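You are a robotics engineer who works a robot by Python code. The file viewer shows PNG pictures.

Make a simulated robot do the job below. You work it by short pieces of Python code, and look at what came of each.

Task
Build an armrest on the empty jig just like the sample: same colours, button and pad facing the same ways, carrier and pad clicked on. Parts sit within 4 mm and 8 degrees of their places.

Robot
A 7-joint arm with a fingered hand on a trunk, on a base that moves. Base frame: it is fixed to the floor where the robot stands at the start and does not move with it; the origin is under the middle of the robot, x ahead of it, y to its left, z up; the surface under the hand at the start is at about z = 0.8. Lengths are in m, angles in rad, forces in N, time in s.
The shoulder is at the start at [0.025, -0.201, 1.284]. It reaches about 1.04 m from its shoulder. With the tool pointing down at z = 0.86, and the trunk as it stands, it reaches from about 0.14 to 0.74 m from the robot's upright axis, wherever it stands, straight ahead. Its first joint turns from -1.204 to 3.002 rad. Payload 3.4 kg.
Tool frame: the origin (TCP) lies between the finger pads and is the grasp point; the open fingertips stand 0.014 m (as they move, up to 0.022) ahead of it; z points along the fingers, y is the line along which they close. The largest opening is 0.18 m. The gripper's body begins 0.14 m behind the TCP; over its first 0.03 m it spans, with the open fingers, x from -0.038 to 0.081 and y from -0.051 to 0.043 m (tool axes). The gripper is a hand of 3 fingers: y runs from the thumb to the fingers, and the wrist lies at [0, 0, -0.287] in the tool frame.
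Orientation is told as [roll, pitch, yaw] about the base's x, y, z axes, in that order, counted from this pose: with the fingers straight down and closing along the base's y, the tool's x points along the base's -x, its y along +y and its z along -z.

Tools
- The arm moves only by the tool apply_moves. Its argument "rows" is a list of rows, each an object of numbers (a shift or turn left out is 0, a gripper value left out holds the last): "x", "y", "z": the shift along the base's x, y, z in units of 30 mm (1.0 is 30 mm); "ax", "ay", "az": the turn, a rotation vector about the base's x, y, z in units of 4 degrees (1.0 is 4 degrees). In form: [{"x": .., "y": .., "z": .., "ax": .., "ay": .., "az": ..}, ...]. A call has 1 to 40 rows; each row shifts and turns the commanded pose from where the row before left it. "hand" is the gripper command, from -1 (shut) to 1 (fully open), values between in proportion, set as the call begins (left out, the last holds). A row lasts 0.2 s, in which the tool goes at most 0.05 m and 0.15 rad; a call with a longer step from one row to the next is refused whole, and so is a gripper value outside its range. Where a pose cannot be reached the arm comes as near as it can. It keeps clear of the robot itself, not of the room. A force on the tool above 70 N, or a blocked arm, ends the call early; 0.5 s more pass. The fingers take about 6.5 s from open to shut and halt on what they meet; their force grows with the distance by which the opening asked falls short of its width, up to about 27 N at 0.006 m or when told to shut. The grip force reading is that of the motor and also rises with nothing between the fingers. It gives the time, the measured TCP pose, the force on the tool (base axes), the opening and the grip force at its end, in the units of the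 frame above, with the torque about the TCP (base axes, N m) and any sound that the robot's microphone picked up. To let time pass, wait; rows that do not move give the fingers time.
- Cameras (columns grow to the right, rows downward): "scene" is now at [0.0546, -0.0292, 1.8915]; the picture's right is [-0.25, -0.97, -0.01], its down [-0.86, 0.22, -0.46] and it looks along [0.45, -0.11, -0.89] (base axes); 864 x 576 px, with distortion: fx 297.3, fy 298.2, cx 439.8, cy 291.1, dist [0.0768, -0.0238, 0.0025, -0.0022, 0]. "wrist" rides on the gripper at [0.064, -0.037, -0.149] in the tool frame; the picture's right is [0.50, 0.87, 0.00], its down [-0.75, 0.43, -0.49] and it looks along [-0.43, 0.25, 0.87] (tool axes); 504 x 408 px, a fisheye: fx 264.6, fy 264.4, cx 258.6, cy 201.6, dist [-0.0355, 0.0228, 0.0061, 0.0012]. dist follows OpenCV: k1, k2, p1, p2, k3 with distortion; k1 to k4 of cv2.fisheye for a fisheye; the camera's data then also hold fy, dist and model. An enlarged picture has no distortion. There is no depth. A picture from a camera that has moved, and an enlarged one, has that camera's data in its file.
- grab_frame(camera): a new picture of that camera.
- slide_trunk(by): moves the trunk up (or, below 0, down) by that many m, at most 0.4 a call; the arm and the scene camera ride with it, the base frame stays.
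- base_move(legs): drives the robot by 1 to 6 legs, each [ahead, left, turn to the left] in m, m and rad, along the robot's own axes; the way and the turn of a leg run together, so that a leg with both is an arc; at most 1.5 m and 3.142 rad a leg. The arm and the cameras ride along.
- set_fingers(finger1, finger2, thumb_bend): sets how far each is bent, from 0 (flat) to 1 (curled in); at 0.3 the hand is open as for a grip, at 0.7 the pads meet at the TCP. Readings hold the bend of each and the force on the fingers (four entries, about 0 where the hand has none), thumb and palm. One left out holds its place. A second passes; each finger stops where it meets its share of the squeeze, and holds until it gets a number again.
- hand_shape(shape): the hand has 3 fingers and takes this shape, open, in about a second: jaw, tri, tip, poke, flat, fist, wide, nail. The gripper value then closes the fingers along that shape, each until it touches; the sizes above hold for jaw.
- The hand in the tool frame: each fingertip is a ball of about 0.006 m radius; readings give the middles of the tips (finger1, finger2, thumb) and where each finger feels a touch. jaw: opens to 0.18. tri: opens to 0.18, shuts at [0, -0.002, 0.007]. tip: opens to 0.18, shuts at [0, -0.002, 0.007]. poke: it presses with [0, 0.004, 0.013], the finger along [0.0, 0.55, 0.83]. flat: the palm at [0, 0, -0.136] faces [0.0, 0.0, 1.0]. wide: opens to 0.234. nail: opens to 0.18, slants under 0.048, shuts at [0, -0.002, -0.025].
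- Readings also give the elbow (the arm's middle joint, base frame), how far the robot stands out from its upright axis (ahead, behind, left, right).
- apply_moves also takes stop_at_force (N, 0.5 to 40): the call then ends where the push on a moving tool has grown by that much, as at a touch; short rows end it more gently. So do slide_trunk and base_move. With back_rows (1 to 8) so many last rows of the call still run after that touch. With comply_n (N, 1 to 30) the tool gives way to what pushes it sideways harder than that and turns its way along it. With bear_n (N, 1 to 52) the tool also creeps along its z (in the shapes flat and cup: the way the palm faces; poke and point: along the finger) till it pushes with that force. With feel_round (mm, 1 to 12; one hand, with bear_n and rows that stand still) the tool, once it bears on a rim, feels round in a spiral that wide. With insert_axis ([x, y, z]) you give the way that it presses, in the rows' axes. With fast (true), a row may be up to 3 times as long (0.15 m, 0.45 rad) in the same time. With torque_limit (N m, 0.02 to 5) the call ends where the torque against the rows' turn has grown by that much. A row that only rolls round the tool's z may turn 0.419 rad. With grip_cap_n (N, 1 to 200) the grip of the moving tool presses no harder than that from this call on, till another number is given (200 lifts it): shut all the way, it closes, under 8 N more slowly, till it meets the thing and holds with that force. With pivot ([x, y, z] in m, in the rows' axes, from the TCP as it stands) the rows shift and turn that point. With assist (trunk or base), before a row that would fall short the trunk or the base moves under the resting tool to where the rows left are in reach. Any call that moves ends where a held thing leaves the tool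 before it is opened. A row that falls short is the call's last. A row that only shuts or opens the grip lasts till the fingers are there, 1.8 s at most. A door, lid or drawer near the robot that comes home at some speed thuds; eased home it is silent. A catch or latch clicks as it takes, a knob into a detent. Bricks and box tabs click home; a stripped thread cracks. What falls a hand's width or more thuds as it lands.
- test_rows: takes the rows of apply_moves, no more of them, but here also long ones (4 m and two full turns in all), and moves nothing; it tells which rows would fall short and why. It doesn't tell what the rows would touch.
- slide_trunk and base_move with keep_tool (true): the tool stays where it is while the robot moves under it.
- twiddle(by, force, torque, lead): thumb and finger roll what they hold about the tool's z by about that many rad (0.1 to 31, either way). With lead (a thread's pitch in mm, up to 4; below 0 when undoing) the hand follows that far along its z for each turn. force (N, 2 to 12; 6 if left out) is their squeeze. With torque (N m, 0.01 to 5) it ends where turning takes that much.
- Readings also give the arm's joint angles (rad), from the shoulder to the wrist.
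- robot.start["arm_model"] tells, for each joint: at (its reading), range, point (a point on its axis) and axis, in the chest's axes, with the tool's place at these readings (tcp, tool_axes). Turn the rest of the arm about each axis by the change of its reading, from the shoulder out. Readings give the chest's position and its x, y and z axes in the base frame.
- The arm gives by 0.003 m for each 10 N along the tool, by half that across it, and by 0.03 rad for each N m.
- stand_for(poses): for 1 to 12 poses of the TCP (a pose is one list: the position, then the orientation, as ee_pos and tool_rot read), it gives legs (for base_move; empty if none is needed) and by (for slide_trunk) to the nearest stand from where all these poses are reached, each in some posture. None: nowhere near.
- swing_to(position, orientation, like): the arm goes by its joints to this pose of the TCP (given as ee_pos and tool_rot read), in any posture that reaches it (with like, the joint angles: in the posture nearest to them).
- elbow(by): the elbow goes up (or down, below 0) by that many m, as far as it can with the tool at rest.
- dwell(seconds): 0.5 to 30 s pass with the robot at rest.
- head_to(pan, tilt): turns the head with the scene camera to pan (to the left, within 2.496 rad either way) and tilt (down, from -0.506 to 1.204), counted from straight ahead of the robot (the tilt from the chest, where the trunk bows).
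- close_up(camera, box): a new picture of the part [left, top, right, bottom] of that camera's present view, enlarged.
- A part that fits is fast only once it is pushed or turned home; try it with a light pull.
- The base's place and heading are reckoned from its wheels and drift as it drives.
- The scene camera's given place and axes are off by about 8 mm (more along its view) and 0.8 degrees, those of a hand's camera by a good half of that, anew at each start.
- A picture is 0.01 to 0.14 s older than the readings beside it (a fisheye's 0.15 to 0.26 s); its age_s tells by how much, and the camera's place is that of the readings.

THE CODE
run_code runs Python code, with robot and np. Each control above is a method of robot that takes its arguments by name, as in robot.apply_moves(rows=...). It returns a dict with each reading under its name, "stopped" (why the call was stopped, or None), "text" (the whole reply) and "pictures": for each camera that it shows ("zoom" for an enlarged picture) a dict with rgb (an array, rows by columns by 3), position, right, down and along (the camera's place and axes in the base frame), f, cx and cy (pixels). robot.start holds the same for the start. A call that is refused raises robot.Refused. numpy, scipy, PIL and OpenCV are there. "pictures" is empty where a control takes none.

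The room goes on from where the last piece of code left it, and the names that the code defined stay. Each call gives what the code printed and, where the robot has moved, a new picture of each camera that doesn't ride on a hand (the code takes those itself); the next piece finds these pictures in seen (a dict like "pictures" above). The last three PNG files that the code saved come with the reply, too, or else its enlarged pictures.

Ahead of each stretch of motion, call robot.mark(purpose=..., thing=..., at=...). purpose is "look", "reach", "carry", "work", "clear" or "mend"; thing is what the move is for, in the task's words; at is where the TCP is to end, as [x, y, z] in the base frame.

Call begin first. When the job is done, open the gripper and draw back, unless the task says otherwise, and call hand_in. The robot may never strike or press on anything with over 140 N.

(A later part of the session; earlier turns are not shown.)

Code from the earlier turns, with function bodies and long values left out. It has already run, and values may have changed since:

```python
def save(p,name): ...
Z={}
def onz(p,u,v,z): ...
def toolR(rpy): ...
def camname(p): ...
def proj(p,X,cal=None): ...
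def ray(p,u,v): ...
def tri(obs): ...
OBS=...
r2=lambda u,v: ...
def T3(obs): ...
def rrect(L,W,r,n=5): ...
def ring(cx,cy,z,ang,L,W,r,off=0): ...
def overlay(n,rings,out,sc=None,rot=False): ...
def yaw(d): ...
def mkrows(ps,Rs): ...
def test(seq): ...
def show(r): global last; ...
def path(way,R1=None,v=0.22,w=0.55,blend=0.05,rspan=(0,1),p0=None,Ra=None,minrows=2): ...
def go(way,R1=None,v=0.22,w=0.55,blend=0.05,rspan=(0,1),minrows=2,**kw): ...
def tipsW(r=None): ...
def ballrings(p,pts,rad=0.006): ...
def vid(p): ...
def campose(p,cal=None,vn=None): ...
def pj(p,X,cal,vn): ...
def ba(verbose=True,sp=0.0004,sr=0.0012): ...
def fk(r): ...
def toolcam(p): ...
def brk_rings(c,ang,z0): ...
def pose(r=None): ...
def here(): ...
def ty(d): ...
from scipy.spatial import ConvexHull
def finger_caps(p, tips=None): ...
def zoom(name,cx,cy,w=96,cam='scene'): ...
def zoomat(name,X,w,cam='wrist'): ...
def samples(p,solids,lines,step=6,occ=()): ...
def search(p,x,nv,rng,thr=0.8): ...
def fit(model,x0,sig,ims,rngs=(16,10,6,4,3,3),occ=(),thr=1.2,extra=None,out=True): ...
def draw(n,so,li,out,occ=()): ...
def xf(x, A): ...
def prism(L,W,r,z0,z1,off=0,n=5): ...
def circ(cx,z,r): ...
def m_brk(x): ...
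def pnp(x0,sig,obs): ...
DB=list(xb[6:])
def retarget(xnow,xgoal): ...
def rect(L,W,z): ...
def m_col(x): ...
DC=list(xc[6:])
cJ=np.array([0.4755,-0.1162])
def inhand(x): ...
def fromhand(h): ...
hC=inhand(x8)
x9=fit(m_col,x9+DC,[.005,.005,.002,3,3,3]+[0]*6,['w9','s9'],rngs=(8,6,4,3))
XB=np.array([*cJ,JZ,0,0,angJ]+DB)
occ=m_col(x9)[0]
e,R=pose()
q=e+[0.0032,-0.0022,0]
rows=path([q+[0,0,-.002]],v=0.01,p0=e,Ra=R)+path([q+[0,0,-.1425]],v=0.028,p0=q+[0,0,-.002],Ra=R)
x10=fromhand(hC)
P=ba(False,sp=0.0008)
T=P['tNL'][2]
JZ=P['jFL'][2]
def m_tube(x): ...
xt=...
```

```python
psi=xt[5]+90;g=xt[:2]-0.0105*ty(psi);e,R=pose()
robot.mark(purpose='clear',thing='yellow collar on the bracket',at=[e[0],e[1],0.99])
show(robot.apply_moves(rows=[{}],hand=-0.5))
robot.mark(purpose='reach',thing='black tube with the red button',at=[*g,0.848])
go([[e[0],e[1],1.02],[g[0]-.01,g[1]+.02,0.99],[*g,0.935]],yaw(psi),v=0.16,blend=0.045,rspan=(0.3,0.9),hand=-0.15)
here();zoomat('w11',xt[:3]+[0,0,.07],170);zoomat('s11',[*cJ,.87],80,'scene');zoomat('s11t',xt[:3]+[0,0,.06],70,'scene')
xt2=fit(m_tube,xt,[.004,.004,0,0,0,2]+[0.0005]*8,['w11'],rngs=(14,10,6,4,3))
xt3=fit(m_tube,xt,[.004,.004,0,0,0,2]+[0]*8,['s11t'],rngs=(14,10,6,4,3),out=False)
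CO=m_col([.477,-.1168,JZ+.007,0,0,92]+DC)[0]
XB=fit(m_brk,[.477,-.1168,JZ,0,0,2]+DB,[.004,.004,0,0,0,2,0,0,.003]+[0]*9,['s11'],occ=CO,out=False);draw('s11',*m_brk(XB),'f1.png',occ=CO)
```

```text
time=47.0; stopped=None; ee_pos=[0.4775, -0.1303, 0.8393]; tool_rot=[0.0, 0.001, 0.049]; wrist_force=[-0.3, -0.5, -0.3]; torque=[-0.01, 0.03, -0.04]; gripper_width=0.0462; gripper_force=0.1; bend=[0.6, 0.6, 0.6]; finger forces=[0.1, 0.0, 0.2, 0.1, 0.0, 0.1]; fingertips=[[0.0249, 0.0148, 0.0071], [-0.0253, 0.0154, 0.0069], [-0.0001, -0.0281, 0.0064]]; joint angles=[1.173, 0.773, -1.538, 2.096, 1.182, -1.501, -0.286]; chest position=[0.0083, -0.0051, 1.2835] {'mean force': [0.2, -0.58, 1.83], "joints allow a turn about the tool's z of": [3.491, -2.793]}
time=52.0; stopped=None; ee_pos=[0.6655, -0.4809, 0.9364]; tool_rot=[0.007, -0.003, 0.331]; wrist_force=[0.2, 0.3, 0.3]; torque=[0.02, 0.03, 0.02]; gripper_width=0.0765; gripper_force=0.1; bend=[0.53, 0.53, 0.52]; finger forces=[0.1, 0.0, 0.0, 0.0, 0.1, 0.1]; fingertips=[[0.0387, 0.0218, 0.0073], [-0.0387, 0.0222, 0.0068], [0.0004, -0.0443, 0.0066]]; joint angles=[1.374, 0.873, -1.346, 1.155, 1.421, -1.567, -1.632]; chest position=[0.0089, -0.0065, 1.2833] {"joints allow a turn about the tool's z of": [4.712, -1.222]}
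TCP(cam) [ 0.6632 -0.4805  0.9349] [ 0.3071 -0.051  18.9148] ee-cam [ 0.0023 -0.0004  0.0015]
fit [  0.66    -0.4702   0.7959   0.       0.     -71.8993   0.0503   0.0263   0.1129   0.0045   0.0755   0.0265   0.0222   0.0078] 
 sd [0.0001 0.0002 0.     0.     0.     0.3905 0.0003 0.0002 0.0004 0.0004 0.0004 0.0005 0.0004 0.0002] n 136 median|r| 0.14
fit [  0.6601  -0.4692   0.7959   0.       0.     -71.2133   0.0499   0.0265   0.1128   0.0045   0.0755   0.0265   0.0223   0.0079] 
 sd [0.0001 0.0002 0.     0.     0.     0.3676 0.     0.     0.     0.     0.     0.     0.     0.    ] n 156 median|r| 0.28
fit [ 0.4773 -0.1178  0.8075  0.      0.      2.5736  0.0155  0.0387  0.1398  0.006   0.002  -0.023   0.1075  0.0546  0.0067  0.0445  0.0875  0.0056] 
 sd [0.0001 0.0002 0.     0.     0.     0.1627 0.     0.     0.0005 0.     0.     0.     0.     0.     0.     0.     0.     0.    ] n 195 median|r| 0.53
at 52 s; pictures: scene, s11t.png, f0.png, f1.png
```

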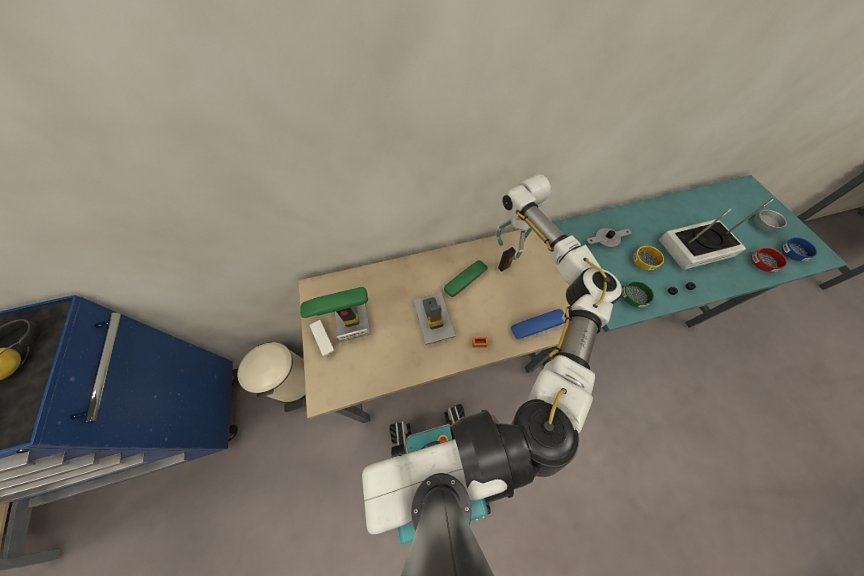

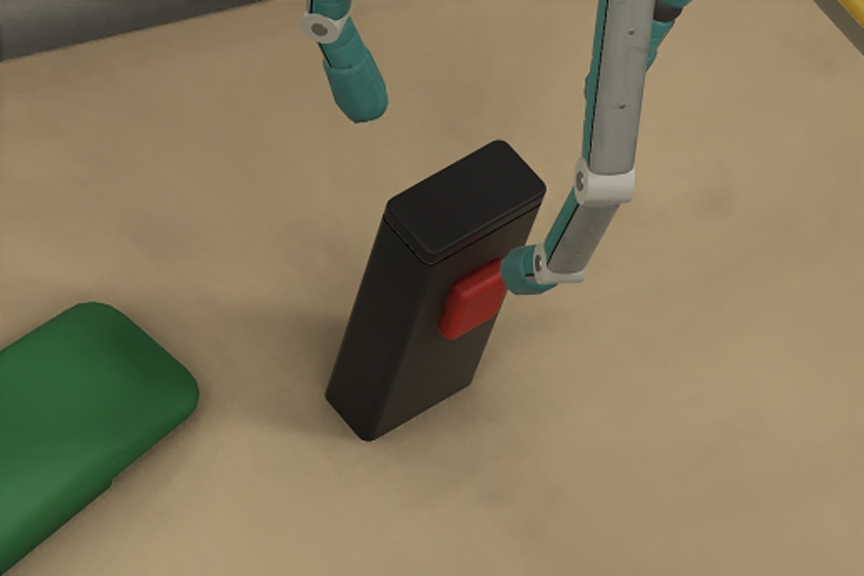

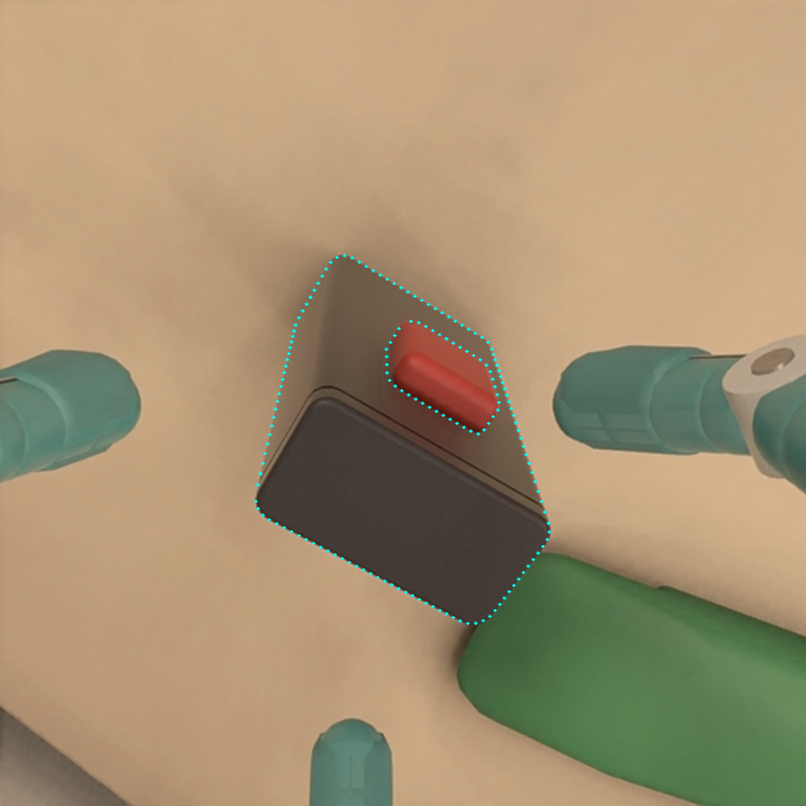

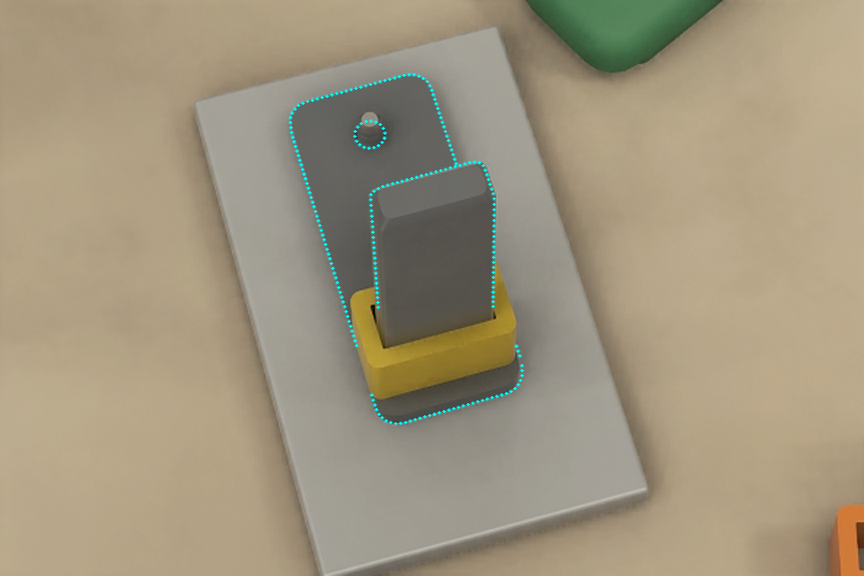

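```python
zoomat('w11p',[.64,-.29,.81],170);zoomat('s11p',[.625,-.29,.81],75,'scene')
psi=18.5;g=xt2[:2]-0.0105*ty(psi)
go([[*g,0.848]],yaw(psi),v=0.08)
show(robot.apply_moves(rows=[{}],hand=-1,grip_cap_n=14))
here();zoomat('w12',xt[:3]+[0,0,.07],210);zoomat('s12t',xt[:3]+[0,0,.06],70,'scene');zoomat('w12p',[.64,-.29,.81],150)
x12=fit(m_tube,xt2,[.004,.004,.001,2,2,2]+[0]*8,['w12','s12t'],rngs=(20,14,10,6,4,3))
```

```text
time=54.2; stopped=None; ee_pos=[0.6652, -0.4793, 0.8488]; tool_rot=[0.001, 0.001, 0.32]; wrist_force=[0.5, -0.6, 0.0]; torque=[0.02, 0.0, 0.01]; gripper_width=0.0765; gripper_force=0.0; bend=[0.53, 0.53, 0.52]; finger forces=[0.0, 0.0, 0.0, 0.0, 0.0, 0.1]; fingertips=[[0.0387, 0.0218, 0.0073], [-0.0387, 0.0222, 0.0068], [0.0004, -0.0443, 0.0066]]; joint angles=[1.267, 0.822, -1.388, 1.068, 1.4, -1.417, -1.653]; chest position=[0.009, -0.0064, 1.283] {"joints allow a turn about the tool's z of": [4.712, -1.222]}
time=56.9; stopped=None; ee_pos=[0.6651, -0.4791, 0.8488]; tool_rot=[0.001, 0.001, 0.32]; wrist_force=[0.2, -0.3, -0.3]; torque=[0.0, 0.01, 0.01]; gripper_width=0.0304; gripper_force=13.9; bend=[0.64, 0.65, 0.63]; finger forces=[10.7, 10.6, 0.1, 0.1, 11.5, 0.0]; fingertips=[[0.0172, 0.0091, 0.0074], [-0.0171, 0.0094, 0.0062], [-0.0002, -0.0181, 0.0067]]; joint angles=[1.267, 0.822, -1.388, 1.07, 1.4, -1.417, -1.653]; chest position=[0.0089, -0.0064, 1.283] {'mean force': [-0.14, -0.04, 0.01], 'touch': [[0.0128, 0.0094, 0.0064], [-0.0129, 0.0091, 0.0063], [-0.0001, -0.0151, 0.0054]], "joints allow a turn about the tool's z of": [4.712, -1.222]}
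TCP(cam) [ 0.6654 -0.4793  0.8479] [-0.0246 -0.1552 18.478 ] ee-cam [-0.0003  0.0002  0.0009]
fit [  0.6635  -0.4699   0.7972  -0.1953  -0.8737 -70.9614   0.0503   0.0263   0.1129   0.0045   0.0755   0.0265   0.0222   0.0078] 
 sd [0.0002 0.0002 0.0002 0.1507 0.1567 0.3425 0.     0.     0.     0.     0.     0.     0.     0.    ] n 258 median|r| 0.53
at 57 s; pictures: scene, w12p.png, f0.png, f1.png
```

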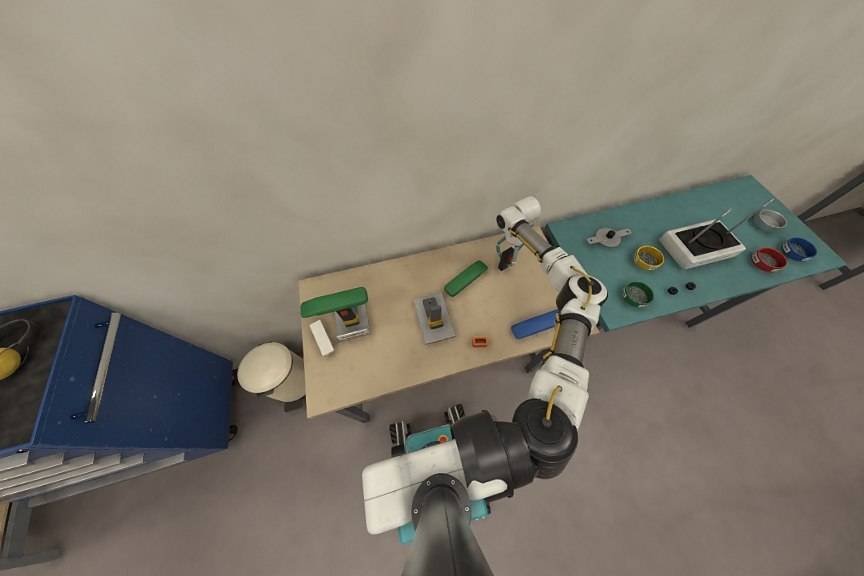

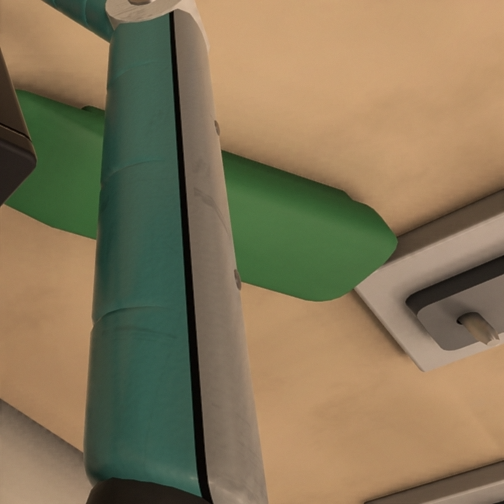

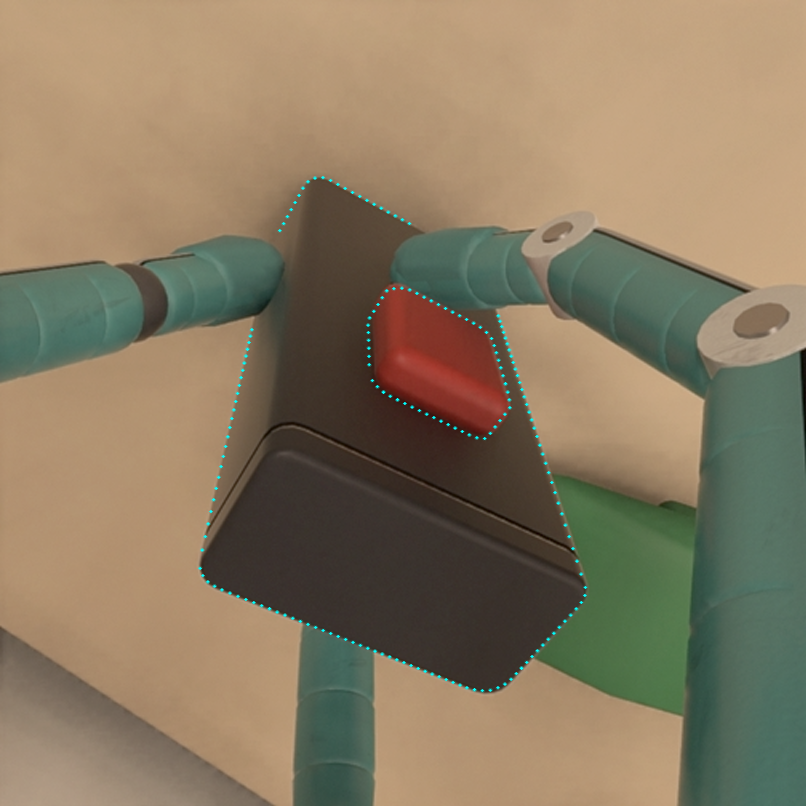

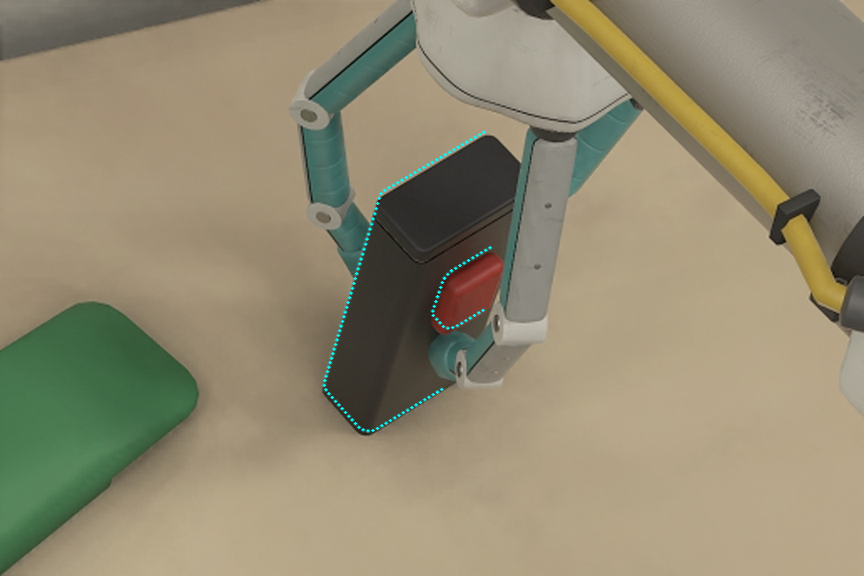

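```python
x12w=fit(m_tube,x12,[.004,.004,.001,2,2,2]+[0]*8,['w12'],rngs=(6,4,3),out=False);DT=list(x12w[6:])
hT=inhand(x12w);print(hT[0]);cJ=XB[:2].copy()
p1,R1=retarget(list(x12w[:3])+[0,0,x12w[5]],[*cJ,0.956,0,0,2.3-90]);e,R=pose()
robot.mark(purpose='carry',thing='black tube with the red button onto the post',at=[p1[0],p1[1],0.897])
go([[e[0],e[1],0.96],[p1[0]+.04,p1[1]-.08,1.045],[p1[0],p1[1],1.04],p1],R1,v=0.15,blend=0.06,rspan=(0.1,0.85))
here();x13=fromhand(hT);zoomat('w13',np.array(x13[:3])+[0,0,.05],230);zoomat('s13',[*cJ,.95],90,'scene');zoomat('w13b',[*cJ,.89],100)
x13w=fit(m_tube,x13+DT,[.004,.004,.001,2,2,2]+[0]*8,['w13','w13b'],rngs=(8,6,4,3),out=False)
x13s=fit(m_tube,x13w,[.004,.004,0,1,1,1]+[0]*8,['s13'],rngs=(8,6,4,3),out=False)
occ=CO+m_tube(x13w)[0]
bw=fit(m_brk,XB,[.004,.004,0,0,0,1]+[0]*12,['w13b'],rngs=(12,8,6,4,3),occ=occ,out=False)
bs=fit(m_brk,XB,[.004,.004,0,0,0,1]+[0]*12,['s13'],rngs=(8,6,4,3),occ=occ,out=False)
draw('w13',m_tube(x13w)[0]+m_brk(bw)[0],[],'f0.png',CO);draw('s13',m_tube(x13s)[0]+m_brk(bs)[0],[],'f1.png',CO);draw('w13b',m_tube(x13w)[0]+m_brk(bw)[0],[],'f2.png',CO)
```

```text
fit [  0.6637  -0.4699   0.7974  -0.0574  -0.9066 -70.9517   0.0503   0.0263   0.1129   0.0045   0.0755   0.0265   0.0222   0.0078] 
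 sd [0.0002 0.0003 0.0003 0.1826 0.1899 0.3332 0.     0.     0.     0.     0.     0.     0.     0.    ] n 162 median|r| 0.27
[ 0.0012  0.0094 -0.0505]
time=61.5; stopped=None; ee_pos=[0.4758, -0.1276, 1.0076]; tool_rot=[0.0, 0.002, 0.03]; wrist_force=[0.3, -0.6, -1.1]; torque=[0.0, 0.03, -0.02]; gripper_width=0.0303; gripper_force=14.1; bend=[0.64, 0.64, 0.63]; finger forces=[12.7, 12.8, 0.1, 0.0, 10.5, 0.1]; fingertips=[[0.0177, 0.0096, 0.0077], [-0.016, 0.0099, 0.0064], [-0.0002, -0.0181, 0.0067]]; joint angles=[1.424, 0.789, -1.34, 2.204, 1.541, -1.733, -0.201]; chest position=[0.0086, -0.0056, 1.2827] {'touch': [[0.0134, 0.0103, 0.0072], [-0.0138, 0.0098, 0.0057], [-0.0004, -0.0142, 0.0054]], "joints allow a turn about the tool's z of": [3.142, -2.793]}
TCP(cam) [ 0.4743 -0.1267  1.0087] [0.0194 0.1285 1.8106] ee-cam [ 0.0015 -0.0009 -0.0011]
fit [  0.4752  -0.117    0.9583   0.0665  -1.9825 -87.5278   0.0503   0.0263   0.1129   0.0045   0.0755   0.0265   0.0222   0.0078] 
 sd [0.0001 0.0001 0.0002 0.1047 0.1123 0.2046 0.     0.     0.     0.     0.     0.     0.     0.    ] n 246 median|r| 0.3
fit [  0.4749  -0.1173   0.9583   0.2655  -1.7167 -88.0825   0.0503   0.0263   0.1129   0.0045   0.0755   0.0265   0.0222   0.0078] 
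 sd [0.0003 0.0002 0.     0.3277 0.1924 0.6132 0.     0.     0.     0.     0.     0.     0.     0.    ] n 73 median|r| 0.24
fit [ 0.4772 -0.116   0.8075  0.      0.      2.0745  0.0155  0.0387  0.1398  0.006   0.002  -0.023   0.1075  0.0546  0.0067  0.0445  0.0875  0.0056] 
 sd [0.0001 0.0001 0.     0.     0.     0.2262 0.     0.     0.     0.     0.     0.     0.     0.     0.     0.     0.     0.    ] n 117 median|r| 0.41
fit [ 0.4773 -0.1174  0.8075  0.      0.      2.3912  0.0155  0.0387  0.1398  0.006   0.002  -0.023   0.1075  0.0546  0.0067  0.0445  0.0875  0.0056] 
 sd [0.0002 0.0002 0.     0.     0.     0.198  0.     0.     0.     0.     0.     0.     0.     0.     0.     0.     0.     0.    ] n 110 median|r| 0.38
at 61 s; pictures: scene, f0.png, f1.png, f2.png
```

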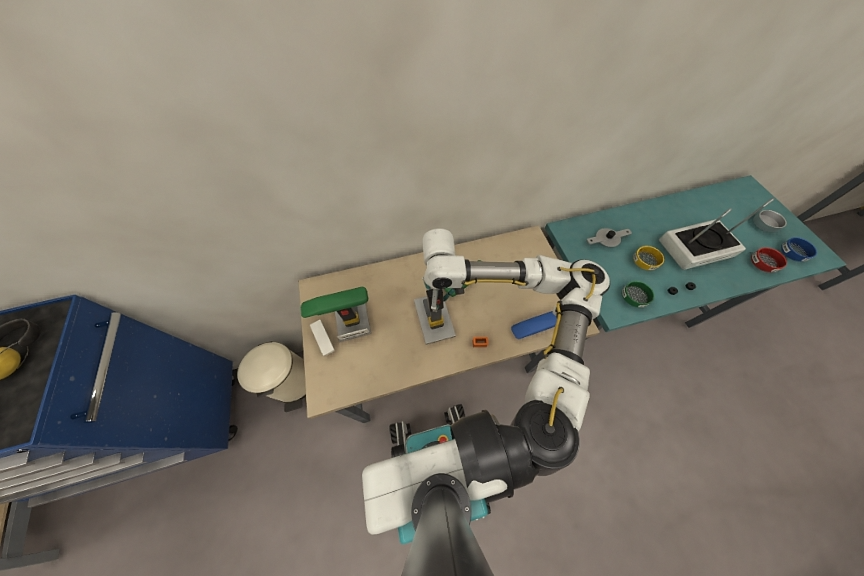

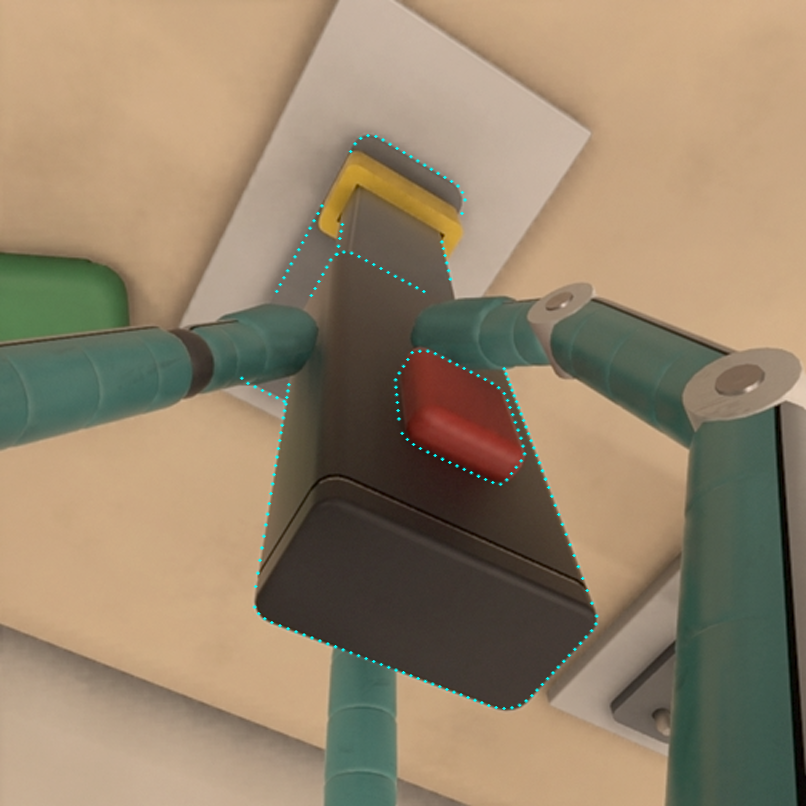

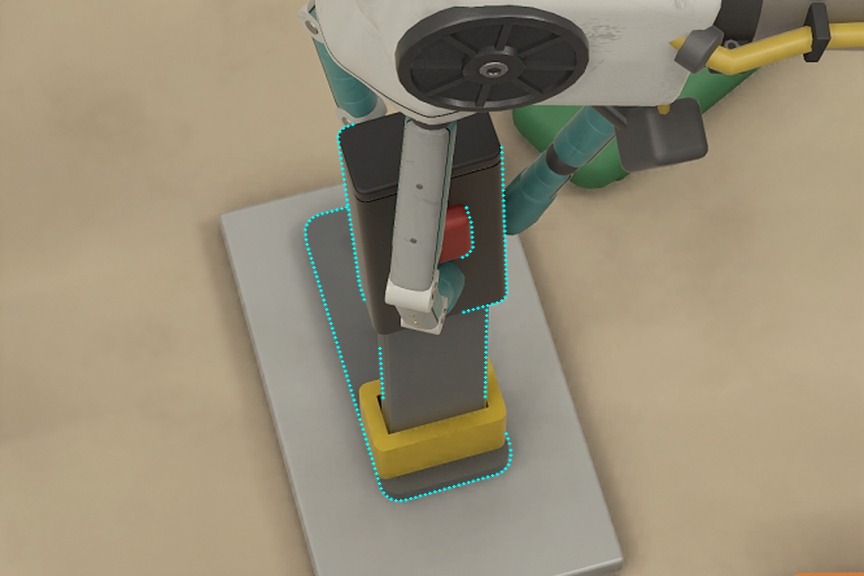

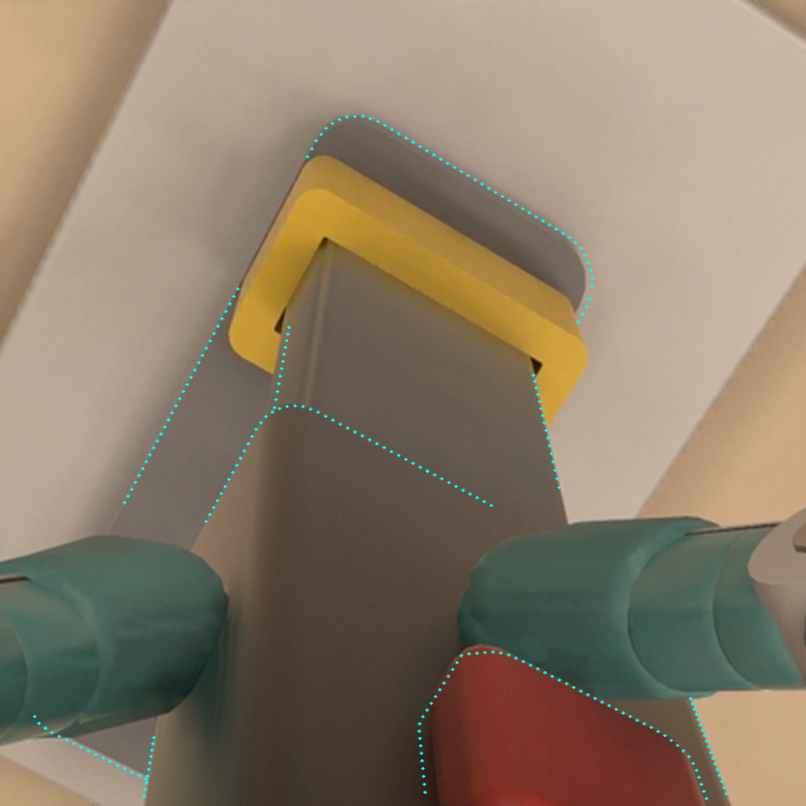

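```python
xn=[x13w[0],x13w[1],x13w[2],0.15,-1.75,-87.7];xg=[x13w[0]+0.0022,x13w[1]+0.0002,0.9525,0,0,-87.8]
q,R1=retarget(xn,xg);e,R=pose()
rows=path([q],R1,v=0.015,p0=e,Ra=R)+path([q+[0,0,-.03],q+[-.0015,.001,-.1095]],yaw(-.5)*R1,v=0.028,p0=q,Ra=R1,rspan=(.3,1));print(len(rows))
show(robot.apply_moves(rows=rows,stop_at_force=6))
here();x14=fromhand(hT);print(np.array(x14));zoomat('w14',np.array(x14[:3])+[0,0,.04],240);zoomat('s14',[*cJ,.88],90,'scene')
```

```text
27
time=67.8; stopped=stopped in row 27: the force on the tool changed by as much as was asked; the commanded pose now lies on the row's line, as far along as the tool got; ee_pos=[0.4758, -0.1279, 0.8969]; tool_rot=[0.025, 0.002, 0.02]; wrist_force=[-0.8, -2.1, 1.5]; torque=[-0.04, 0.02, -0.01]; gripper_width=0.0295; gripper_force=13.6; bend=[0.64, 0.64, 0.64]; finger forces=[14.1, 13.8, 0.0, 0.1, 9.8, 0.0]; fingertips=[[0.0177, 0.0096, 0.0077], [-0.016, 0.0099, 0.0064], [-0.0002, -0.0181, 0.0067]]; joint angles=[1.244, 0.799, -1.459, 2.162, 1.302, -1.571, -0.244]; chest position=[0.0086, -0.0059, 1.2852] {'touch': [[0.0129, 0.0103, 0.0068], [-0.0127, 0.0106, 0.0057], [0.0, -0.0146, 0.0059]], "joints allow a turn about the tool's z of": [3.316, -2.793], 'stopped in row 27': "the force on the tool changed by as much as was asked; the commanded pose now lies on the row's line, as far along as the tool got"}
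TCP(cam) [ 0.4755 -0.1273  0.8972] [1.4343 0.2009 1.1742] ee-cam [ 0.0003 -0.0006 -0.0003]
[  0.4764  -0.1166   0.847   -0.399    0.5558 -88.255 ]
at 68 s; pictures: scene, w14.png, s14.png
```

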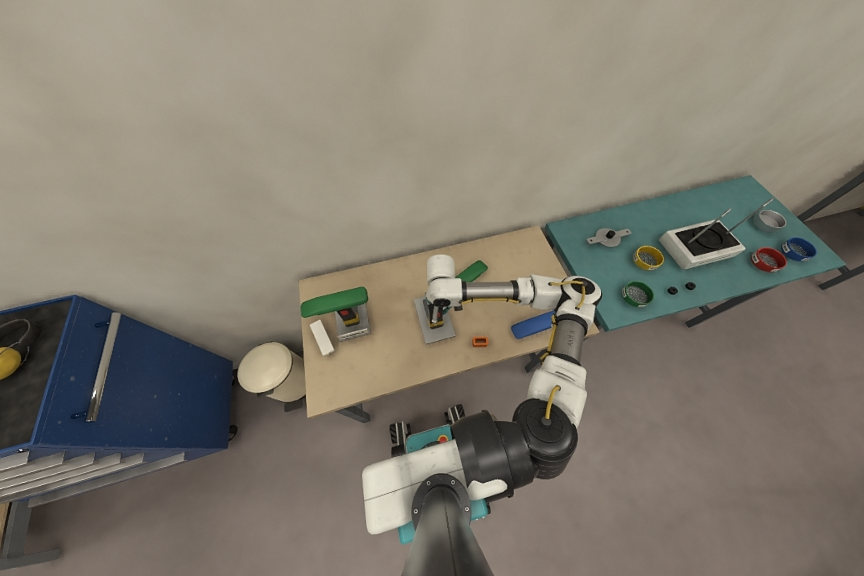

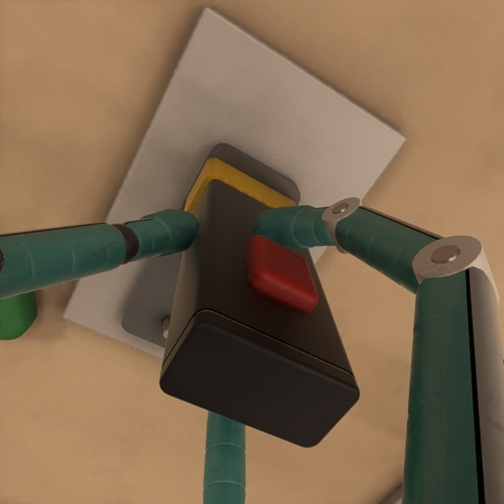

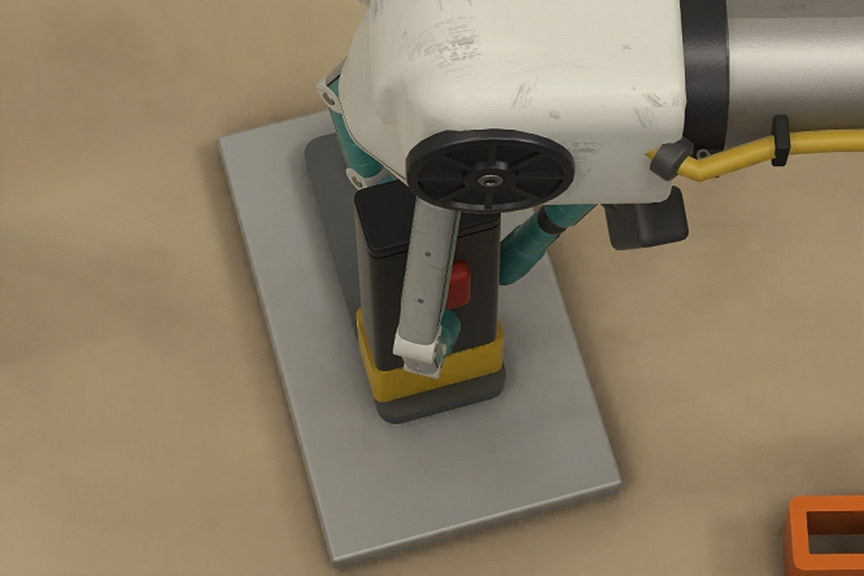

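```python
def m_car(x):
    L,W,H,r,bh,bL,bW,bo=x[6:]
    return [xf(x,np.vstack([prism(L,W,r,bh+.001,H-.001),prism(L-.002,W-.002,r-.001,bh,H)])),xf(x,prism(bL,bW,.004,0,bh,bo))],[]
def m_pad(x):
    sL,sW,sh,x0,x1,W,H,r,ins,xk,hn,hs=x[6:]
    def rg(a,b,w,rr,z):return np.c_[rrect(b-a,w,rr)+[(a+b)/2,0],np.full(20,z)]
    body=np.vstack([rg(x0,x1,W,r,sh),rg(x0,x1,W,r,hn),rg(x0+.001,xk+.005,W-.002,r,hs),rg(x0+ins,xk,W-2*ins,max(r-ins,.004),H)])
    return [xf(x,body),xf(x,prism(sL,sW,.004,0,sh))],[]
zoomat('s14c',[.52,.31,.81],70,'scene');zoomat('s14s',[.567,.215,.93],90,'scene')
xk=fit(m_car,[.5225,.311,T,0,0,17,.138,.042,.025,.004,.010,.06,.034,0],[.004,.004,0,0,0,2,.003,.002,.002,.001,.003,.003,.002,.003],['s14c','w7c','w_wh','white'],rngs=(12,8,6,4,3));DK=list(xk[6:])
```

```text
fit [ 0.5231  0.3111  0.7959  0.      0.     17.1478  0.1394  0.0397  0.0265  0.0032  0.0114  0.0589  0.04   -0.0002] 
 sd [0.0001 0.0001 0.     0.     0.     0.0554 0.0002 0.0001 0.0001 0.0004 0.0002 0.0009 0.0002 0.0005] n 736 median|r| 0.25
at 68 s; pictures: f0.png, f1.png, f2.png
```

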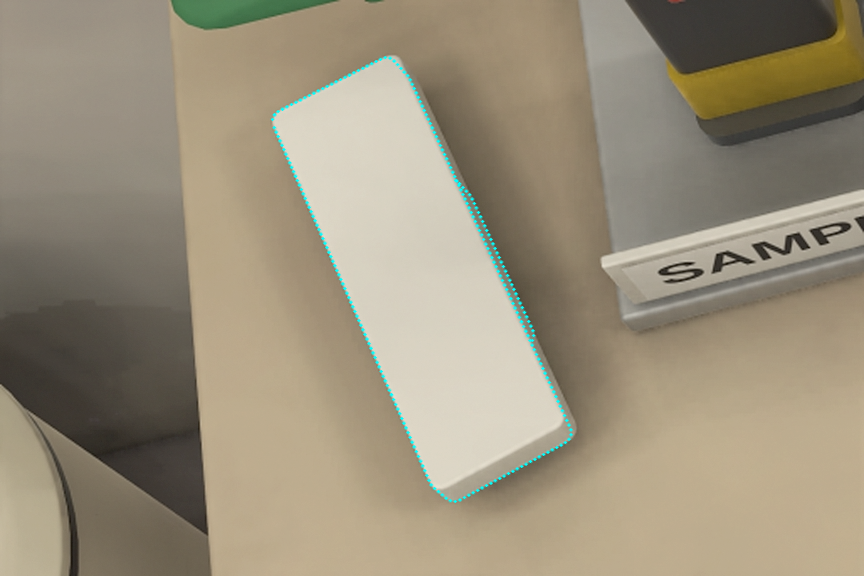

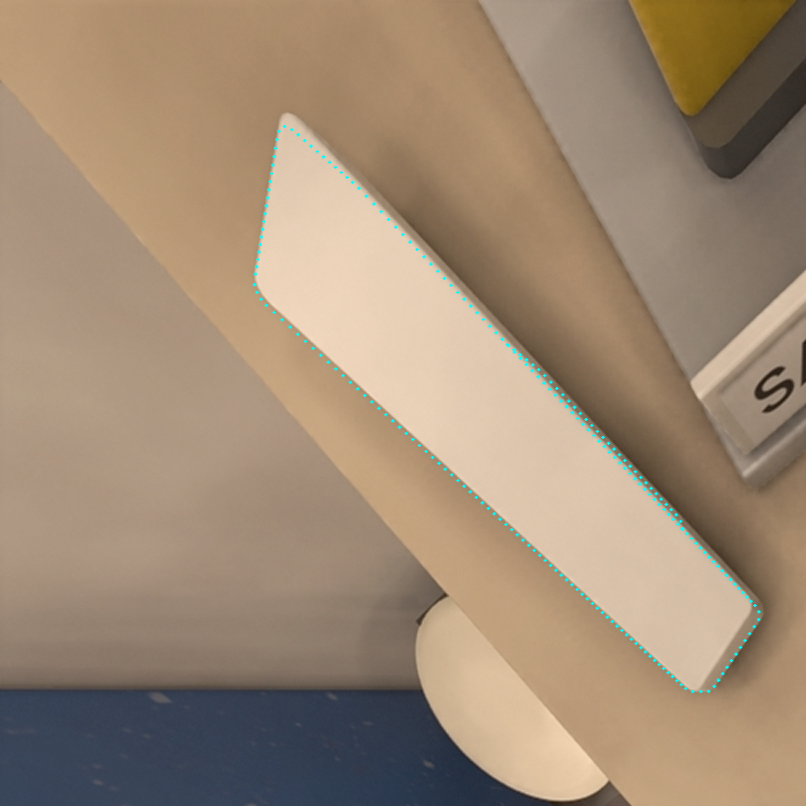

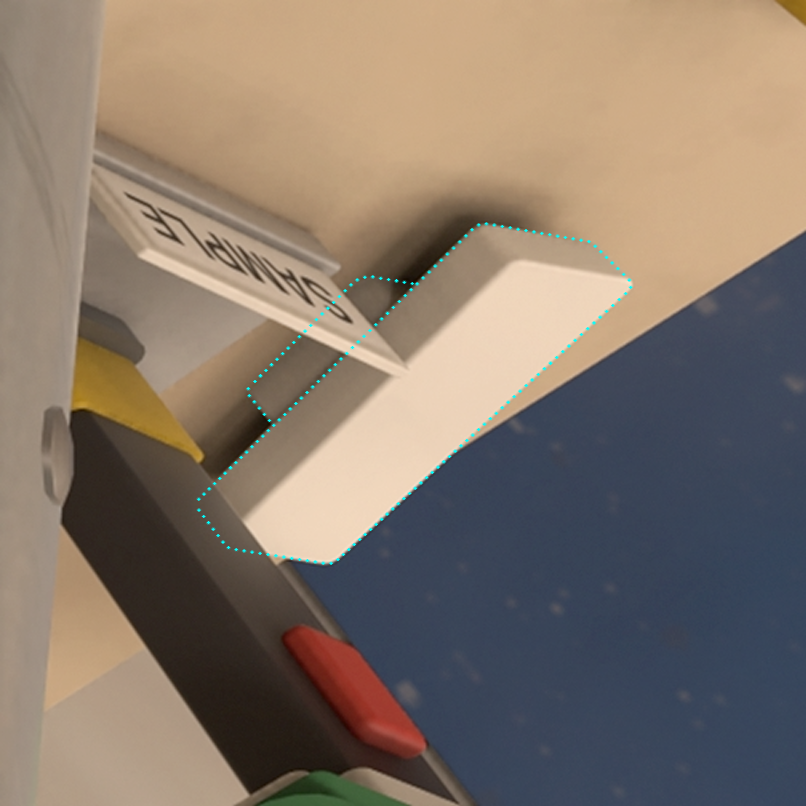

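```python
a=onz(Z['w_pad'],133,178,T);b=onz(Z['w_pad'],394,187,T);u=(a-b)[:2];print(np.linalg.norm(u));u/=np.linalg.norm(u);angP=np.degrees(np.arctan2(u[1],u[0]));cP=(a+b)[:2]/2+0.027*np.array([-u[1],u[0]]);print(cP,angP)
xp=fit(m_pad,[*cP,T,0,0,angP,.156,.054,.010,-.09,.118,.06,.036,.014,.008,.075,.016,.028],[.004,.004,0,0,0,2]+[.004]*12,['s11p','w_pad','w11p','w12p','pad'],rngs=(20,14,10,8,6,4,3));DP=list(xp[6:])
```

```text
0.15366561727136419
[ 0.6364 -0.2792] -62.404603203161855
fit [  0.6373  -0.2795   0.7959   0.       0.     -62.5881   0.1557   0.057    0.0011  -0.0938   0.1215   0.0578   0.032    0.0113   0.0097   0.0769   0.0109
   0.0231] 
 sd [0.0008 0.0014 0.     0.     0.     0.0445 0.0032 0.0003 0.0004 0.0016 0.0016 0.0004 0.0008 0.0006 0.001  0.0022 0.0007 0.0007] n 892 median|r| 0.17
at 68 s; pictures: f0.png, f1.png, f2.png
```

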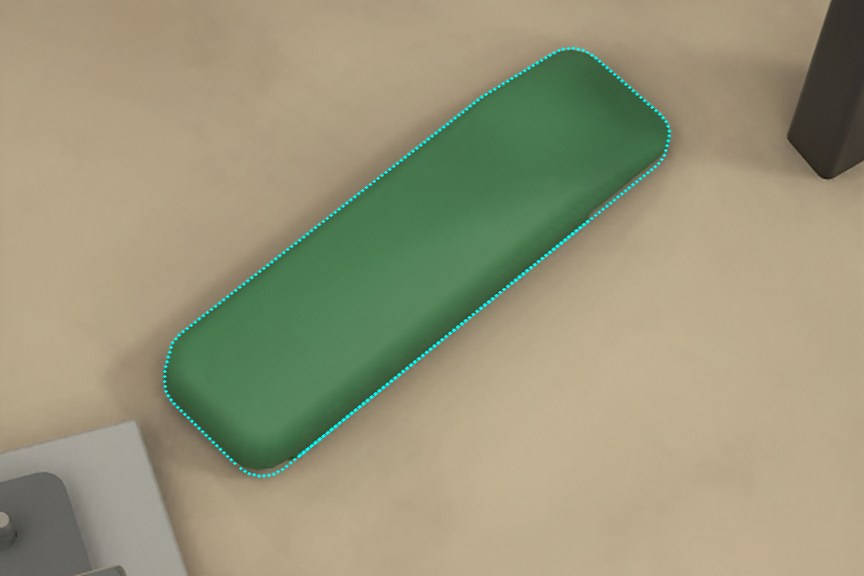

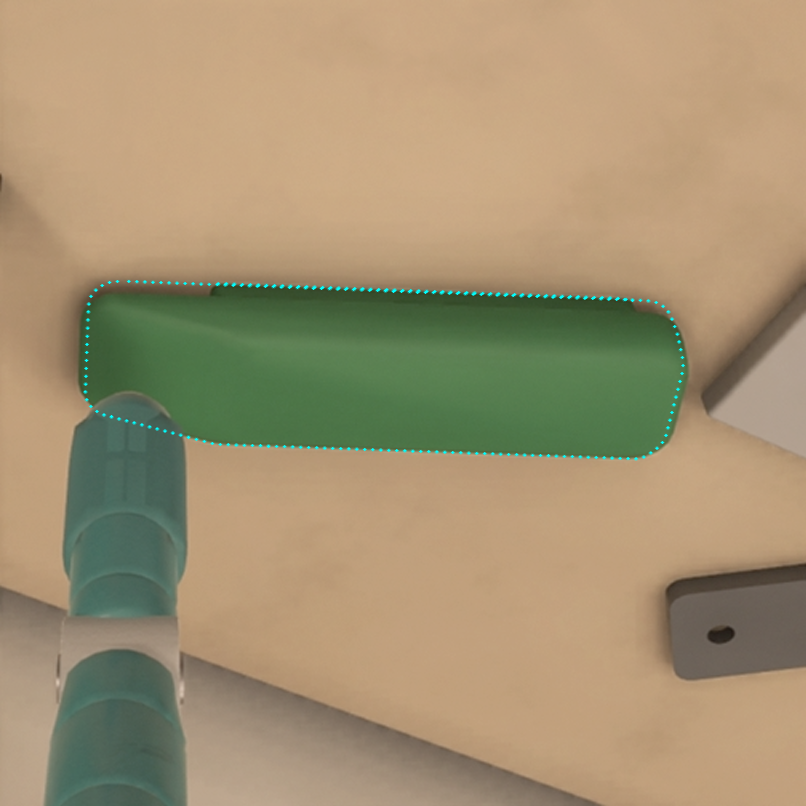

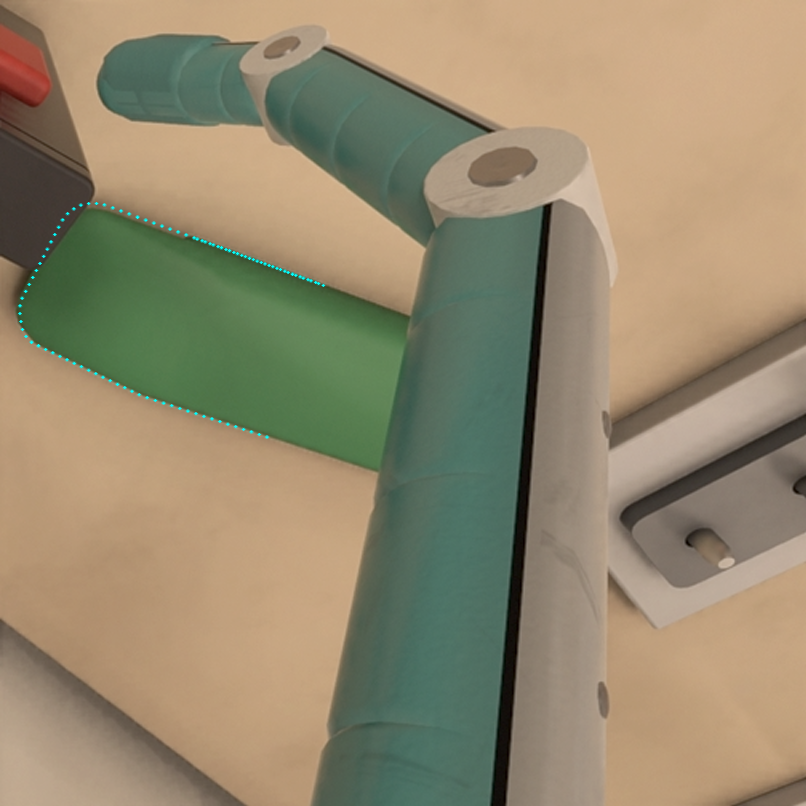

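```python
_samples=samples;OUTER=[False]
def samples(p,solids,lines,step=6,occ=()):
    a,b,t,x,nv=_samples(p,solids,lines,step,occ)
    if OUTER[0]:
        ok=np.ones(len(a),bool);off=0;ns=sum(len(s) for s in solids)
        for s in solids:
            eq=ConvexHull(proj(p,s)).equations;ins=(x@eq[:,:2].T+eq[:,2]).max(1)<-0.3
            ok&=~(ins&~((a>=off)&(a<off+len(s)))&(a<ns));off+=len(s)
        return a[ok],b[ok],t[ok],x[ok],nv[ok]
    return a,b,t,x,nv
OUTER[0]=True
def m_car(x):
    L,W,H,r,bh,bL,bW,bo=x[6:]
    return [xf(x,np.vstack([prism(L,W,r,bh+.001,H-.001),prism(L-.002,W-.002,r-.001,bh,H)])),xf(x,prism(bL,bW,.004,0,bh,bo))],[xf(x,prism(L-.0006,W-.0006,r,H-.0005,H)[:20])]
xk=fit(m_car,[.5231,.3105,T,0,0,17,.139,.042,.025,.004,.010,.06,.034,0],[.004,.004,0,0,0,2,.002,.001,.002,.001,.003,.003,.0003,.003],['s14c','w7c','w_wh','white'],rngs=(5,4,3,3),out=False);DK=list(xk[6:])
draw('w7c',*m_car(xk),'f0.png')
xp=fit(m_pad,[*cP,T,0,0,angP,.156,.055,.010,-.093,.122,.060,.033,.013,.009,.077,.016,.025],[.004,.004,0,0,0,2]+[.002]*12,['s11p','w_pad','w11p','w12p','pad'],rngs=(10,8,6,4,3),out=False,occ=m_tube(xt2)[0]);DP=list(xp[6:])
draw('w_pad',*m_pad(xp),'f1.png')
xs=fit(m_pad,[.566,.197,.966,0,0,91.6]+DP,[.004,.004,.004,0,0,2]+[0]*12,['s14s','w_smp2','smp2','w3_smp2'],rngs=(14,10,8,6,4,3),out=False)
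draw('w_smp2',*m_pad(xs),'f2.png')
```

```text
fit [ 0.5231  0.31    0.7959  0.      0.     17.1778  0.1403  0.0421  0.0263  0.0041  0.0131  0.0601  0.034   0.0008] 
 sd [0.0001 0.     0.     0.     0.     0.0397 0.0001 0.0001 0.0001 0.0003 0.0002 0.0009 0.0003 0.0005] n 1266 median|r| 0.37
fit [  0.6364  -0.2786   0.7959   0.       0.     -62.5649   0.1558   0.0563   0.0077  -0.0949   0.1221   0.0581   0.0311   0.0139   0.0086   0.0782   0.0123
   0.0235] 
 sd [0.0003 0.0005 0.     0.     0.     0.0491 0.001  0.0003 0.0005 0.0006 0.0006 0.0004 0.0011 0.0005 0.0012 0.0015 0.0006 0.0005] n 702 median|r| 0.14
fit [ 0.5682  0.1963  0.9667  0.      0.     91.4469  0.1558  0.0563  0.0077 -0.0949  0.1221  0.0581  0.0311  0.0139  0.0086  0.0782  0.0123  0.0235] 
 sd [0.0001 0.0001 0.0001 0.     0.     0.0436 0.     0.     0.     0.     0.     0.     0.     0.     0.     0.     0.     0.    ] n 706 median|r| 0.38
at 68 s; pictures: f0.png, f1.png, f2.png
```

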